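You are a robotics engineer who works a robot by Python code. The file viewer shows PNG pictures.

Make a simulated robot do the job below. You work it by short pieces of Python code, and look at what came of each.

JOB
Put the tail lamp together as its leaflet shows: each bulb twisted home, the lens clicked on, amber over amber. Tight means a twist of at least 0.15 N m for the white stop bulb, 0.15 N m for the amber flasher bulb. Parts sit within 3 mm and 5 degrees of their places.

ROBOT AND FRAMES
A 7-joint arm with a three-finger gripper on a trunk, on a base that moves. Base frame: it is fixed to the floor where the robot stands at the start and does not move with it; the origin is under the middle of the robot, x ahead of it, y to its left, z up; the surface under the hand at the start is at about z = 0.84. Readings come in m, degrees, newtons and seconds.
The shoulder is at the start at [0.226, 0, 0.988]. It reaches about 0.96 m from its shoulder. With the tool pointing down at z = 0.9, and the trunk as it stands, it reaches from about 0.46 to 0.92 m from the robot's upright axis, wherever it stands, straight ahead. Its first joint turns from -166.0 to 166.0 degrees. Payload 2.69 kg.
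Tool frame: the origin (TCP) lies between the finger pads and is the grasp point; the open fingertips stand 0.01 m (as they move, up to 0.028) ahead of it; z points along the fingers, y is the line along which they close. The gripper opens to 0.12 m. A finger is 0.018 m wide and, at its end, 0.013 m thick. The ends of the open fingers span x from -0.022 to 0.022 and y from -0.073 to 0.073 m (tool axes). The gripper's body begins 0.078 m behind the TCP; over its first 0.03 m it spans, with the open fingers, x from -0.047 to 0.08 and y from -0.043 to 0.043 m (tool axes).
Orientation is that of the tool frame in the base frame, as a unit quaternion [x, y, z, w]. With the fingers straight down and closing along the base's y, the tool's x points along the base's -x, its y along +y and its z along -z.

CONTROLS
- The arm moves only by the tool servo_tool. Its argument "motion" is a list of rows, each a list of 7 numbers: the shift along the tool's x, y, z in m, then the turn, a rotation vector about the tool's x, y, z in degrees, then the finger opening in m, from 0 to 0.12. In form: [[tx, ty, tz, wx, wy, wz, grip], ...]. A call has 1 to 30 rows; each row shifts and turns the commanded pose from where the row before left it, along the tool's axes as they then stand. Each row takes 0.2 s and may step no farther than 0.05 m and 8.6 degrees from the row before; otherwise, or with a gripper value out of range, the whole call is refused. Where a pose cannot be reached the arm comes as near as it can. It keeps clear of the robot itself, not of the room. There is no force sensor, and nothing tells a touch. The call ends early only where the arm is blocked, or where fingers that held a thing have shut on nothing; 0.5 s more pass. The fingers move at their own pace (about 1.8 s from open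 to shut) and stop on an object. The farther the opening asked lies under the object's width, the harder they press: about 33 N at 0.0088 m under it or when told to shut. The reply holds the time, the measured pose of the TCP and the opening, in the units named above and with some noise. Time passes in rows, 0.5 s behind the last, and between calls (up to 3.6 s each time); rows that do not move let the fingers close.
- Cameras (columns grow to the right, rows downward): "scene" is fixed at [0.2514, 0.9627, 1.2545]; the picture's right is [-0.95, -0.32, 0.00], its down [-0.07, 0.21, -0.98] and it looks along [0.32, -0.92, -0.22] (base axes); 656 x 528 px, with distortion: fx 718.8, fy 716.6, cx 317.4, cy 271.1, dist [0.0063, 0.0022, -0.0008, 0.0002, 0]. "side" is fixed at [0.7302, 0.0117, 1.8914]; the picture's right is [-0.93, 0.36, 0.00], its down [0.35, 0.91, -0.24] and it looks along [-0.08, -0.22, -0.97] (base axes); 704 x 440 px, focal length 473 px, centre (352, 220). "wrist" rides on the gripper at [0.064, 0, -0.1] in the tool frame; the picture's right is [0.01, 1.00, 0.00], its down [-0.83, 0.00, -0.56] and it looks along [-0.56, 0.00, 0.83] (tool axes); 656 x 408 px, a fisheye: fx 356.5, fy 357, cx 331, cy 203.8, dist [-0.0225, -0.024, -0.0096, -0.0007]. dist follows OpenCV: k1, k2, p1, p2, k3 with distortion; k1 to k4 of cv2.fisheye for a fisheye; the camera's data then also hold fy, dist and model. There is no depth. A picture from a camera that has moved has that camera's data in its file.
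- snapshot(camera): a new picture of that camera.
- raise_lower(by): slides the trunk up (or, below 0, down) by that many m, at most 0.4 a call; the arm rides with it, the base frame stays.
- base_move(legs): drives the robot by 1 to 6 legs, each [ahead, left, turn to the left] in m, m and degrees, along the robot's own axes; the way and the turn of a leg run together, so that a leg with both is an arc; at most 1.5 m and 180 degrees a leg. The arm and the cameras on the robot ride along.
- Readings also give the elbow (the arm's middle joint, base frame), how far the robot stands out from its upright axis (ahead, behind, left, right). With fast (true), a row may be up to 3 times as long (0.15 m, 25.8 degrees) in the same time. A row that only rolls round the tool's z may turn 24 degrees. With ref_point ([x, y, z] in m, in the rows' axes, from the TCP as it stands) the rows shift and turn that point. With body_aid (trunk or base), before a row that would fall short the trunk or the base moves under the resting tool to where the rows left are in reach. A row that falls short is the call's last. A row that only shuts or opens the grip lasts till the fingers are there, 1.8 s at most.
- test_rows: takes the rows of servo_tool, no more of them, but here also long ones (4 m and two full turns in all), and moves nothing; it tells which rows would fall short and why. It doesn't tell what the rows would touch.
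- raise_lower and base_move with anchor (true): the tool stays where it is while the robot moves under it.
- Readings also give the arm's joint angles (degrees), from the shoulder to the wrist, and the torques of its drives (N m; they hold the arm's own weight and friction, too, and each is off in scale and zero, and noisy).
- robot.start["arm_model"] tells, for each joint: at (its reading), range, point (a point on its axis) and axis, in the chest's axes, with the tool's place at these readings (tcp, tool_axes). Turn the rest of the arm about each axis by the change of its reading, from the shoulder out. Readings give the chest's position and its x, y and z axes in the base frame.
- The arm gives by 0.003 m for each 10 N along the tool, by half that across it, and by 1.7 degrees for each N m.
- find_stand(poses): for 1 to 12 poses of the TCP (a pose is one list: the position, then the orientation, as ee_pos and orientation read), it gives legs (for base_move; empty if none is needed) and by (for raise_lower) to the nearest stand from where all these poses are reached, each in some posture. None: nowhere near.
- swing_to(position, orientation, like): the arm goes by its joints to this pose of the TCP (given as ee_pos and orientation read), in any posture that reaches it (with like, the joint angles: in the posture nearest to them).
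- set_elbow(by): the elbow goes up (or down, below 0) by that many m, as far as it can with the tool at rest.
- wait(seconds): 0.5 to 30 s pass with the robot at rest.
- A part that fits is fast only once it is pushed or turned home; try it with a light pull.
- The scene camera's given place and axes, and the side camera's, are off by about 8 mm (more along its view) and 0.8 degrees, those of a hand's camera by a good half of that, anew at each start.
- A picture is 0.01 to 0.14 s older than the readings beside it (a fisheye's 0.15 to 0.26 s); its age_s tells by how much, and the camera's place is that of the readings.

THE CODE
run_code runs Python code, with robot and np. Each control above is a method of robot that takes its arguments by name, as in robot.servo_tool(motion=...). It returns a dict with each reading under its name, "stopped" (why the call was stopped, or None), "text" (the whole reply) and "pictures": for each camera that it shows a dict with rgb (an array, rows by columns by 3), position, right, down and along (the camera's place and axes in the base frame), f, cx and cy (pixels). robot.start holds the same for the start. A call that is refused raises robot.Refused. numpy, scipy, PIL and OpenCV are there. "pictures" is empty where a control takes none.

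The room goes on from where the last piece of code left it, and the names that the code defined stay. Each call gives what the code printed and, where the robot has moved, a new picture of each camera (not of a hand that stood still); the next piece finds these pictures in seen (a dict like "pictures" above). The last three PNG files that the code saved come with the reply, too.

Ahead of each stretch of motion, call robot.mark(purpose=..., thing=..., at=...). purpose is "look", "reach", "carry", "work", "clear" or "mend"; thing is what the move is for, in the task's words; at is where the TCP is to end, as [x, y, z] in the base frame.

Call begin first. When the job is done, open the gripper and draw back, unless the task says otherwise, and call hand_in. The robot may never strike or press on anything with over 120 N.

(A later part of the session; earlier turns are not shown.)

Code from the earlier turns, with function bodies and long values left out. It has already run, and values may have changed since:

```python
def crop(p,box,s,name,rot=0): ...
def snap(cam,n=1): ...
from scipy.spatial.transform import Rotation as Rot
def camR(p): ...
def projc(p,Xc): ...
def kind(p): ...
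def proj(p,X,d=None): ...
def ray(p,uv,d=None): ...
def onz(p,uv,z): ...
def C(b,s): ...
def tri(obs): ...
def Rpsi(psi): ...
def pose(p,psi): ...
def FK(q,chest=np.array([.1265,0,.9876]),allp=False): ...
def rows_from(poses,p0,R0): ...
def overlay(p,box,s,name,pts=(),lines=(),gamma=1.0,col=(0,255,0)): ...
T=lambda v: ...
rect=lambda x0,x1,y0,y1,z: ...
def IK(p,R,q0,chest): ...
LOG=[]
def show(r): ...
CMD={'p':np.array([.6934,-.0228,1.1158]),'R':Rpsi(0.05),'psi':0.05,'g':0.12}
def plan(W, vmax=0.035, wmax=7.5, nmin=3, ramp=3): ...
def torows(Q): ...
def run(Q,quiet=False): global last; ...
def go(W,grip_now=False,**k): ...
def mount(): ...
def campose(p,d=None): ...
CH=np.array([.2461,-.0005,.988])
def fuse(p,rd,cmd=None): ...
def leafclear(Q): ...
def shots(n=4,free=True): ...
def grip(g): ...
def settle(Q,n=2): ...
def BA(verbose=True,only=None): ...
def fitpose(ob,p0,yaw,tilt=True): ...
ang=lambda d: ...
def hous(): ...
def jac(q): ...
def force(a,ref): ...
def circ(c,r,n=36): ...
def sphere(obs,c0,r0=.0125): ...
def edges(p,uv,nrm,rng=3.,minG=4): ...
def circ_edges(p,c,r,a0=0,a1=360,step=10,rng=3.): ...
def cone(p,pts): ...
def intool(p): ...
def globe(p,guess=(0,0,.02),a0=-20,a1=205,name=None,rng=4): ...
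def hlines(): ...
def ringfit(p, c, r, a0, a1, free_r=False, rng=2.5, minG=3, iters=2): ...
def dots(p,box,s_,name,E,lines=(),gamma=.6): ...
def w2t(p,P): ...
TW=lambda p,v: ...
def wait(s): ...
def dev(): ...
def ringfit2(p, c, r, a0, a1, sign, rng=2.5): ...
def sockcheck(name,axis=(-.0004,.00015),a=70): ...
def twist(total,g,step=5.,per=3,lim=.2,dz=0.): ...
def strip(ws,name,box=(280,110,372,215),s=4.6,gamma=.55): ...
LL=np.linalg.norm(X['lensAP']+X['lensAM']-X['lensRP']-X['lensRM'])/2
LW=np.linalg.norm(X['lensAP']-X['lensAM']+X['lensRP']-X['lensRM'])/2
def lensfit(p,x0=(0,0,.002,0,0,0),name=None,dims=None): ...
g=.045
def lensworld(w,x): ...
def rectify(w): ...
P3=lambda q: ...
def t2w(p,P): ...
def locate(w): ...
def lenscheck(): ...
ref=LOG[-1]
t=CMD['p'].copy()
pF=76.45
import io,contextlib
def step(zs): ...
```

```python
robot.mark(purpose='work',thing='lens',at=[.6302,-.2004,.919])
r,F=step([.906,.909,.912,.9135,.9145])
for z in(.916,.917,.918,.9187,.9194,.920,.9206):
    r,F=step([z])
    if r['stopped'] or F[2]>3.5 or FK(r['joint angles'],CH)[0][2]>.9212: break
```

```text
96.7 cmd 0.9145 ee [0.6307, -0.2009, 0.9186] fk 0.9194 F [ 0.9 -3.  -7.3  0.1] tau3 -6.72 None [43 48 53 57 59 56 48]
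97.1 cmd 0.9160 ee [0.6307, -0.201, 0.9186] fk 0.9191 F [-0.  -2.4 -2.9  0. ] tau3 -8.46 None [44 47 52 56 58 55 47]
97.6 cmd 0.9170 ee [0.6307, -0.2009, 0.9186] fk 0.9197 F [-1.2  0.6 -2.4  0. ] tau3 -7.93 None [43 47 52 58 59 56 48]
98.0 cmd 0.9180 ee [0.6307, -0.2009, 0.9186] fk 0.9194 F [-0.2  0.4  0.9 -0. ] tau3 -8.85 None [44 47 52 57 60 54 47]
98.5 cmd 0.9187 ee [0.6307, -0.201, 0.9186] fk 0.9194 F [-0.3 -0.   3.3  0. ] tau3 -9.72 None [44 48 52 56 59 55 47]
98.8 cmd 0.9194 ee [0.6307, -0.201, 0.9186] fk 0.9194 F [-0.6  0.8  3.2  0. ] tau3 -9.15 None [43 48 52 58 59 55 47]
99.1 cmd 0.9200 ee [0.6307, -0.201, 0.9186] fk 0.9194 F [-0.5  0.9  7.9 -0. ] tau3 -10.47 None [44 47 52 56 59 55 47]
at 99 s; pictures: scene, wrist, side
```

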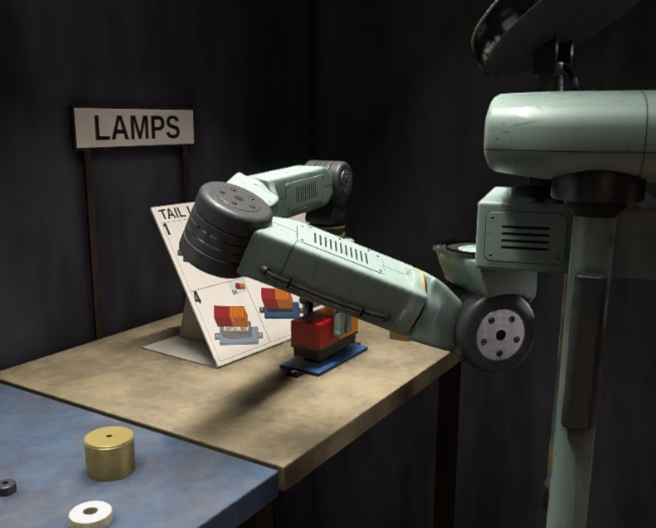

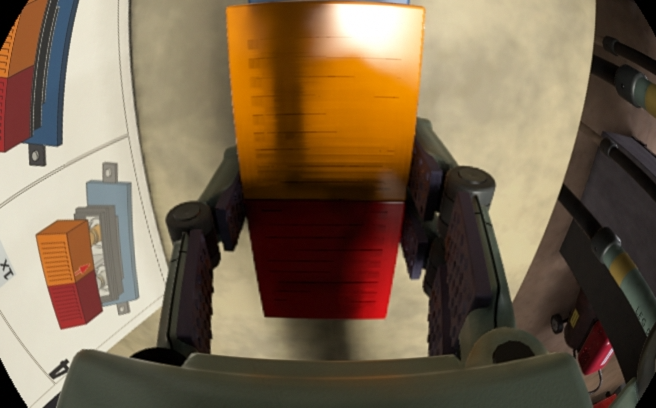

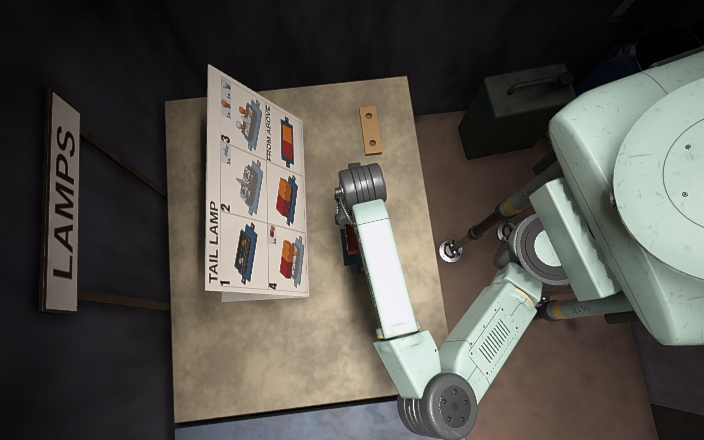

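```python
r=wait(.5); F=force(LOG[-1],ref); dev()
sil=snap('scene',3)['rgb'][339:346,291].mean(1).round(); print(sil)
if F[2]>3 and FK(r['joint angles'],CH)[0][2]<.9203 and sil[4]<65:
    r,F=step([.9185,.917])
    robot.mark(purpose='clear',thing='lens',at=[.64,-.04,1.03])
    r=grip(.085)
    c=CMD['p'].copy()
    Q=plan([(np.r_[c[:2],.965],pF,.085),([.632,-.17,1.005],pF,.085),([.64,-.04,1.03],pF,.085)],vmax=.028,ramp=2.5)
    tr=robot.test_rows(motion=torows(Q))['text']; print(tr,leafclear(Q).min()); assert 'every' in tr and r['width']>.075
    r=run(Q)
    S38={c_:snap(c_,6) for c_ in('scene','side','wrist')}
    Rz=Rot.from_euler('z',76.35,degrees=True); ideal=[np.array([.6299,-.2013,0])+Rz.apply(rect(-LL/2,LL/2,-LW/2,LW/2,z)) for z in(.9203,.8790)]
    overlay(S38['scene'],(275,295,375,380),12,'a.png',gamma=.7)
    overlay(S38['side'],(320,175,395,285),10,'b.png',lines=ideal[:1],gamma=.9)
```

```text
t 99.6 pos [0.6307, -0.201, 0.9186] rpy [-0.5   0.1  76.76] w 0.0582 stop None
  q [-34.2, 110.2, 70.5, 127.1, 62.8, 92.2, 6.4] tau [0.6, 14.2, -10.58, -4.82, 0.02, -0.28, 0.08] base [0.1196, -0.0017, 0.3] chest [0.2464, 0.0002, 0.9877]
  F [ 0.47 -0.17  7.45 -0.05] fk [ 0.6301 -0.2014  0.9194] [-0.51  0.12 76.63]
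fk-cmd [-0.1 -1.1 -0.6] [-0.24 -0.47  0.18]
[44. 47. 53. 57. 59. 55. 47.]
100.1 cmd 0.9170 ee [0.6307, -0.201, 0.9186] fk 0.9191 F [ 0.9 -0.6 -1.1  0.1] tau3 -8.67 None [44 48 52 57 59 57 47]
t 101.1 pos [0.6309, -0.2011, 0.9186] rpy [ 0.32  0.04 76.77] w 0.085 stop None
  q [-33.9, 110.1, 70.8, 126.5, 62.4, 92.5, 6.6] tau [1.11, 12.73, -8.4, -2.64, -0.05, -0.29, -0.06] base [0.1196, -0.0017, 0.3] chest [0.2463, 0.0003, 0.9877]
  cmd [ 0.6302 -0.2003  0.917  76.45    0.085 ] err mm [ 0.7 -0.8  1.6]
every row is in reach 0.075611737416294
t 103.9 pos [0.6392, -0.0387, 1.0301] rpy [ 0.32  0.04 76.77] w 0.085 stop None
  q [-61.6, 110.4, 51.3, 122.6, 50.0, 107.9, 28.5] tau [1.38, 12.64, -7.33, -3.67, -0.03, -0.22, -0.05] base [0.1196, -0.0017, 0.3] chest [0.2463, 0.0002, 0.9871]
  cmd [ 0.64  -0.04   1.03  76.45   0.085] err mm [-0.8  1.3  0.1]
at 104 s; pictures: scene, wrist, side, a.png, b.png
```

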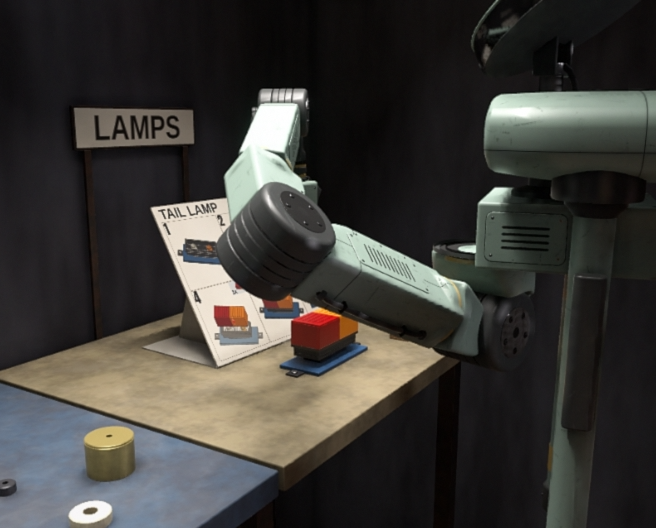

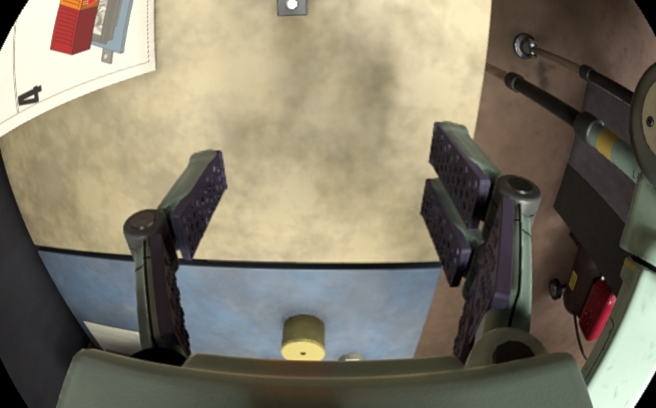

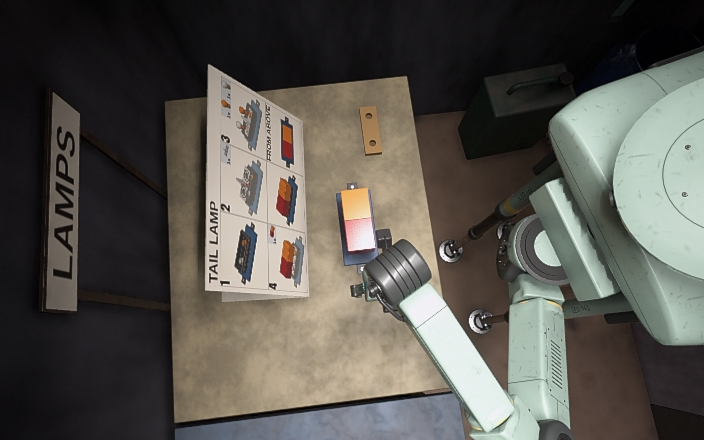

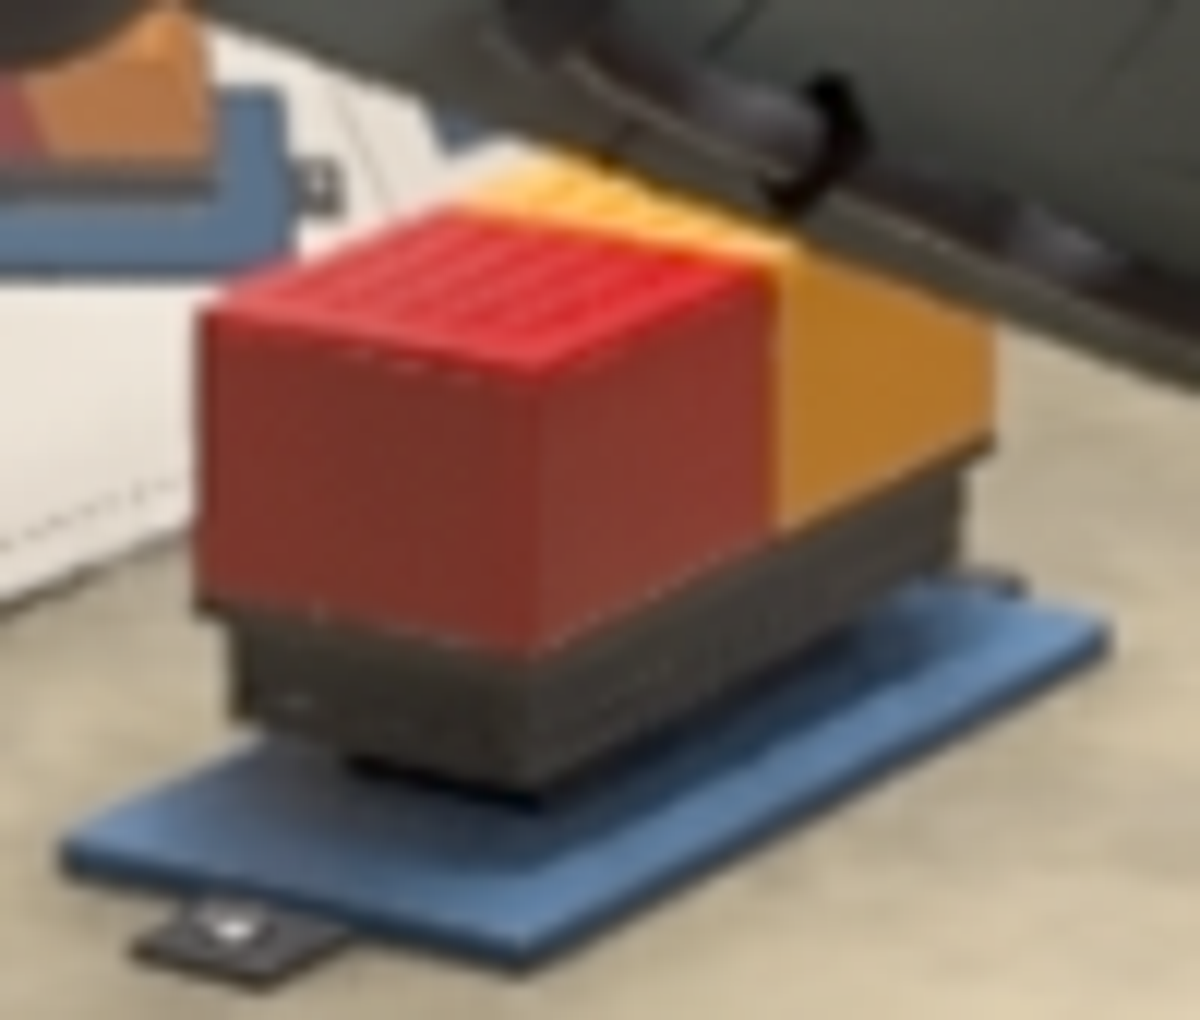

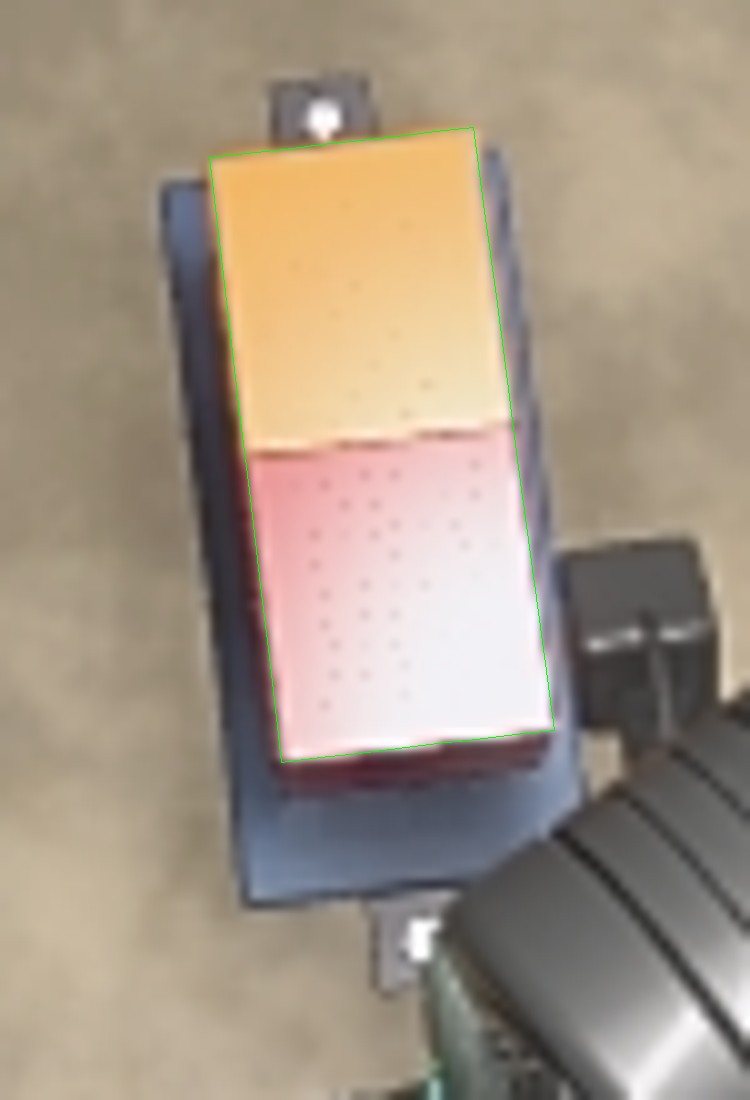

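Request:
hand_in()

```text
Handed in.
```

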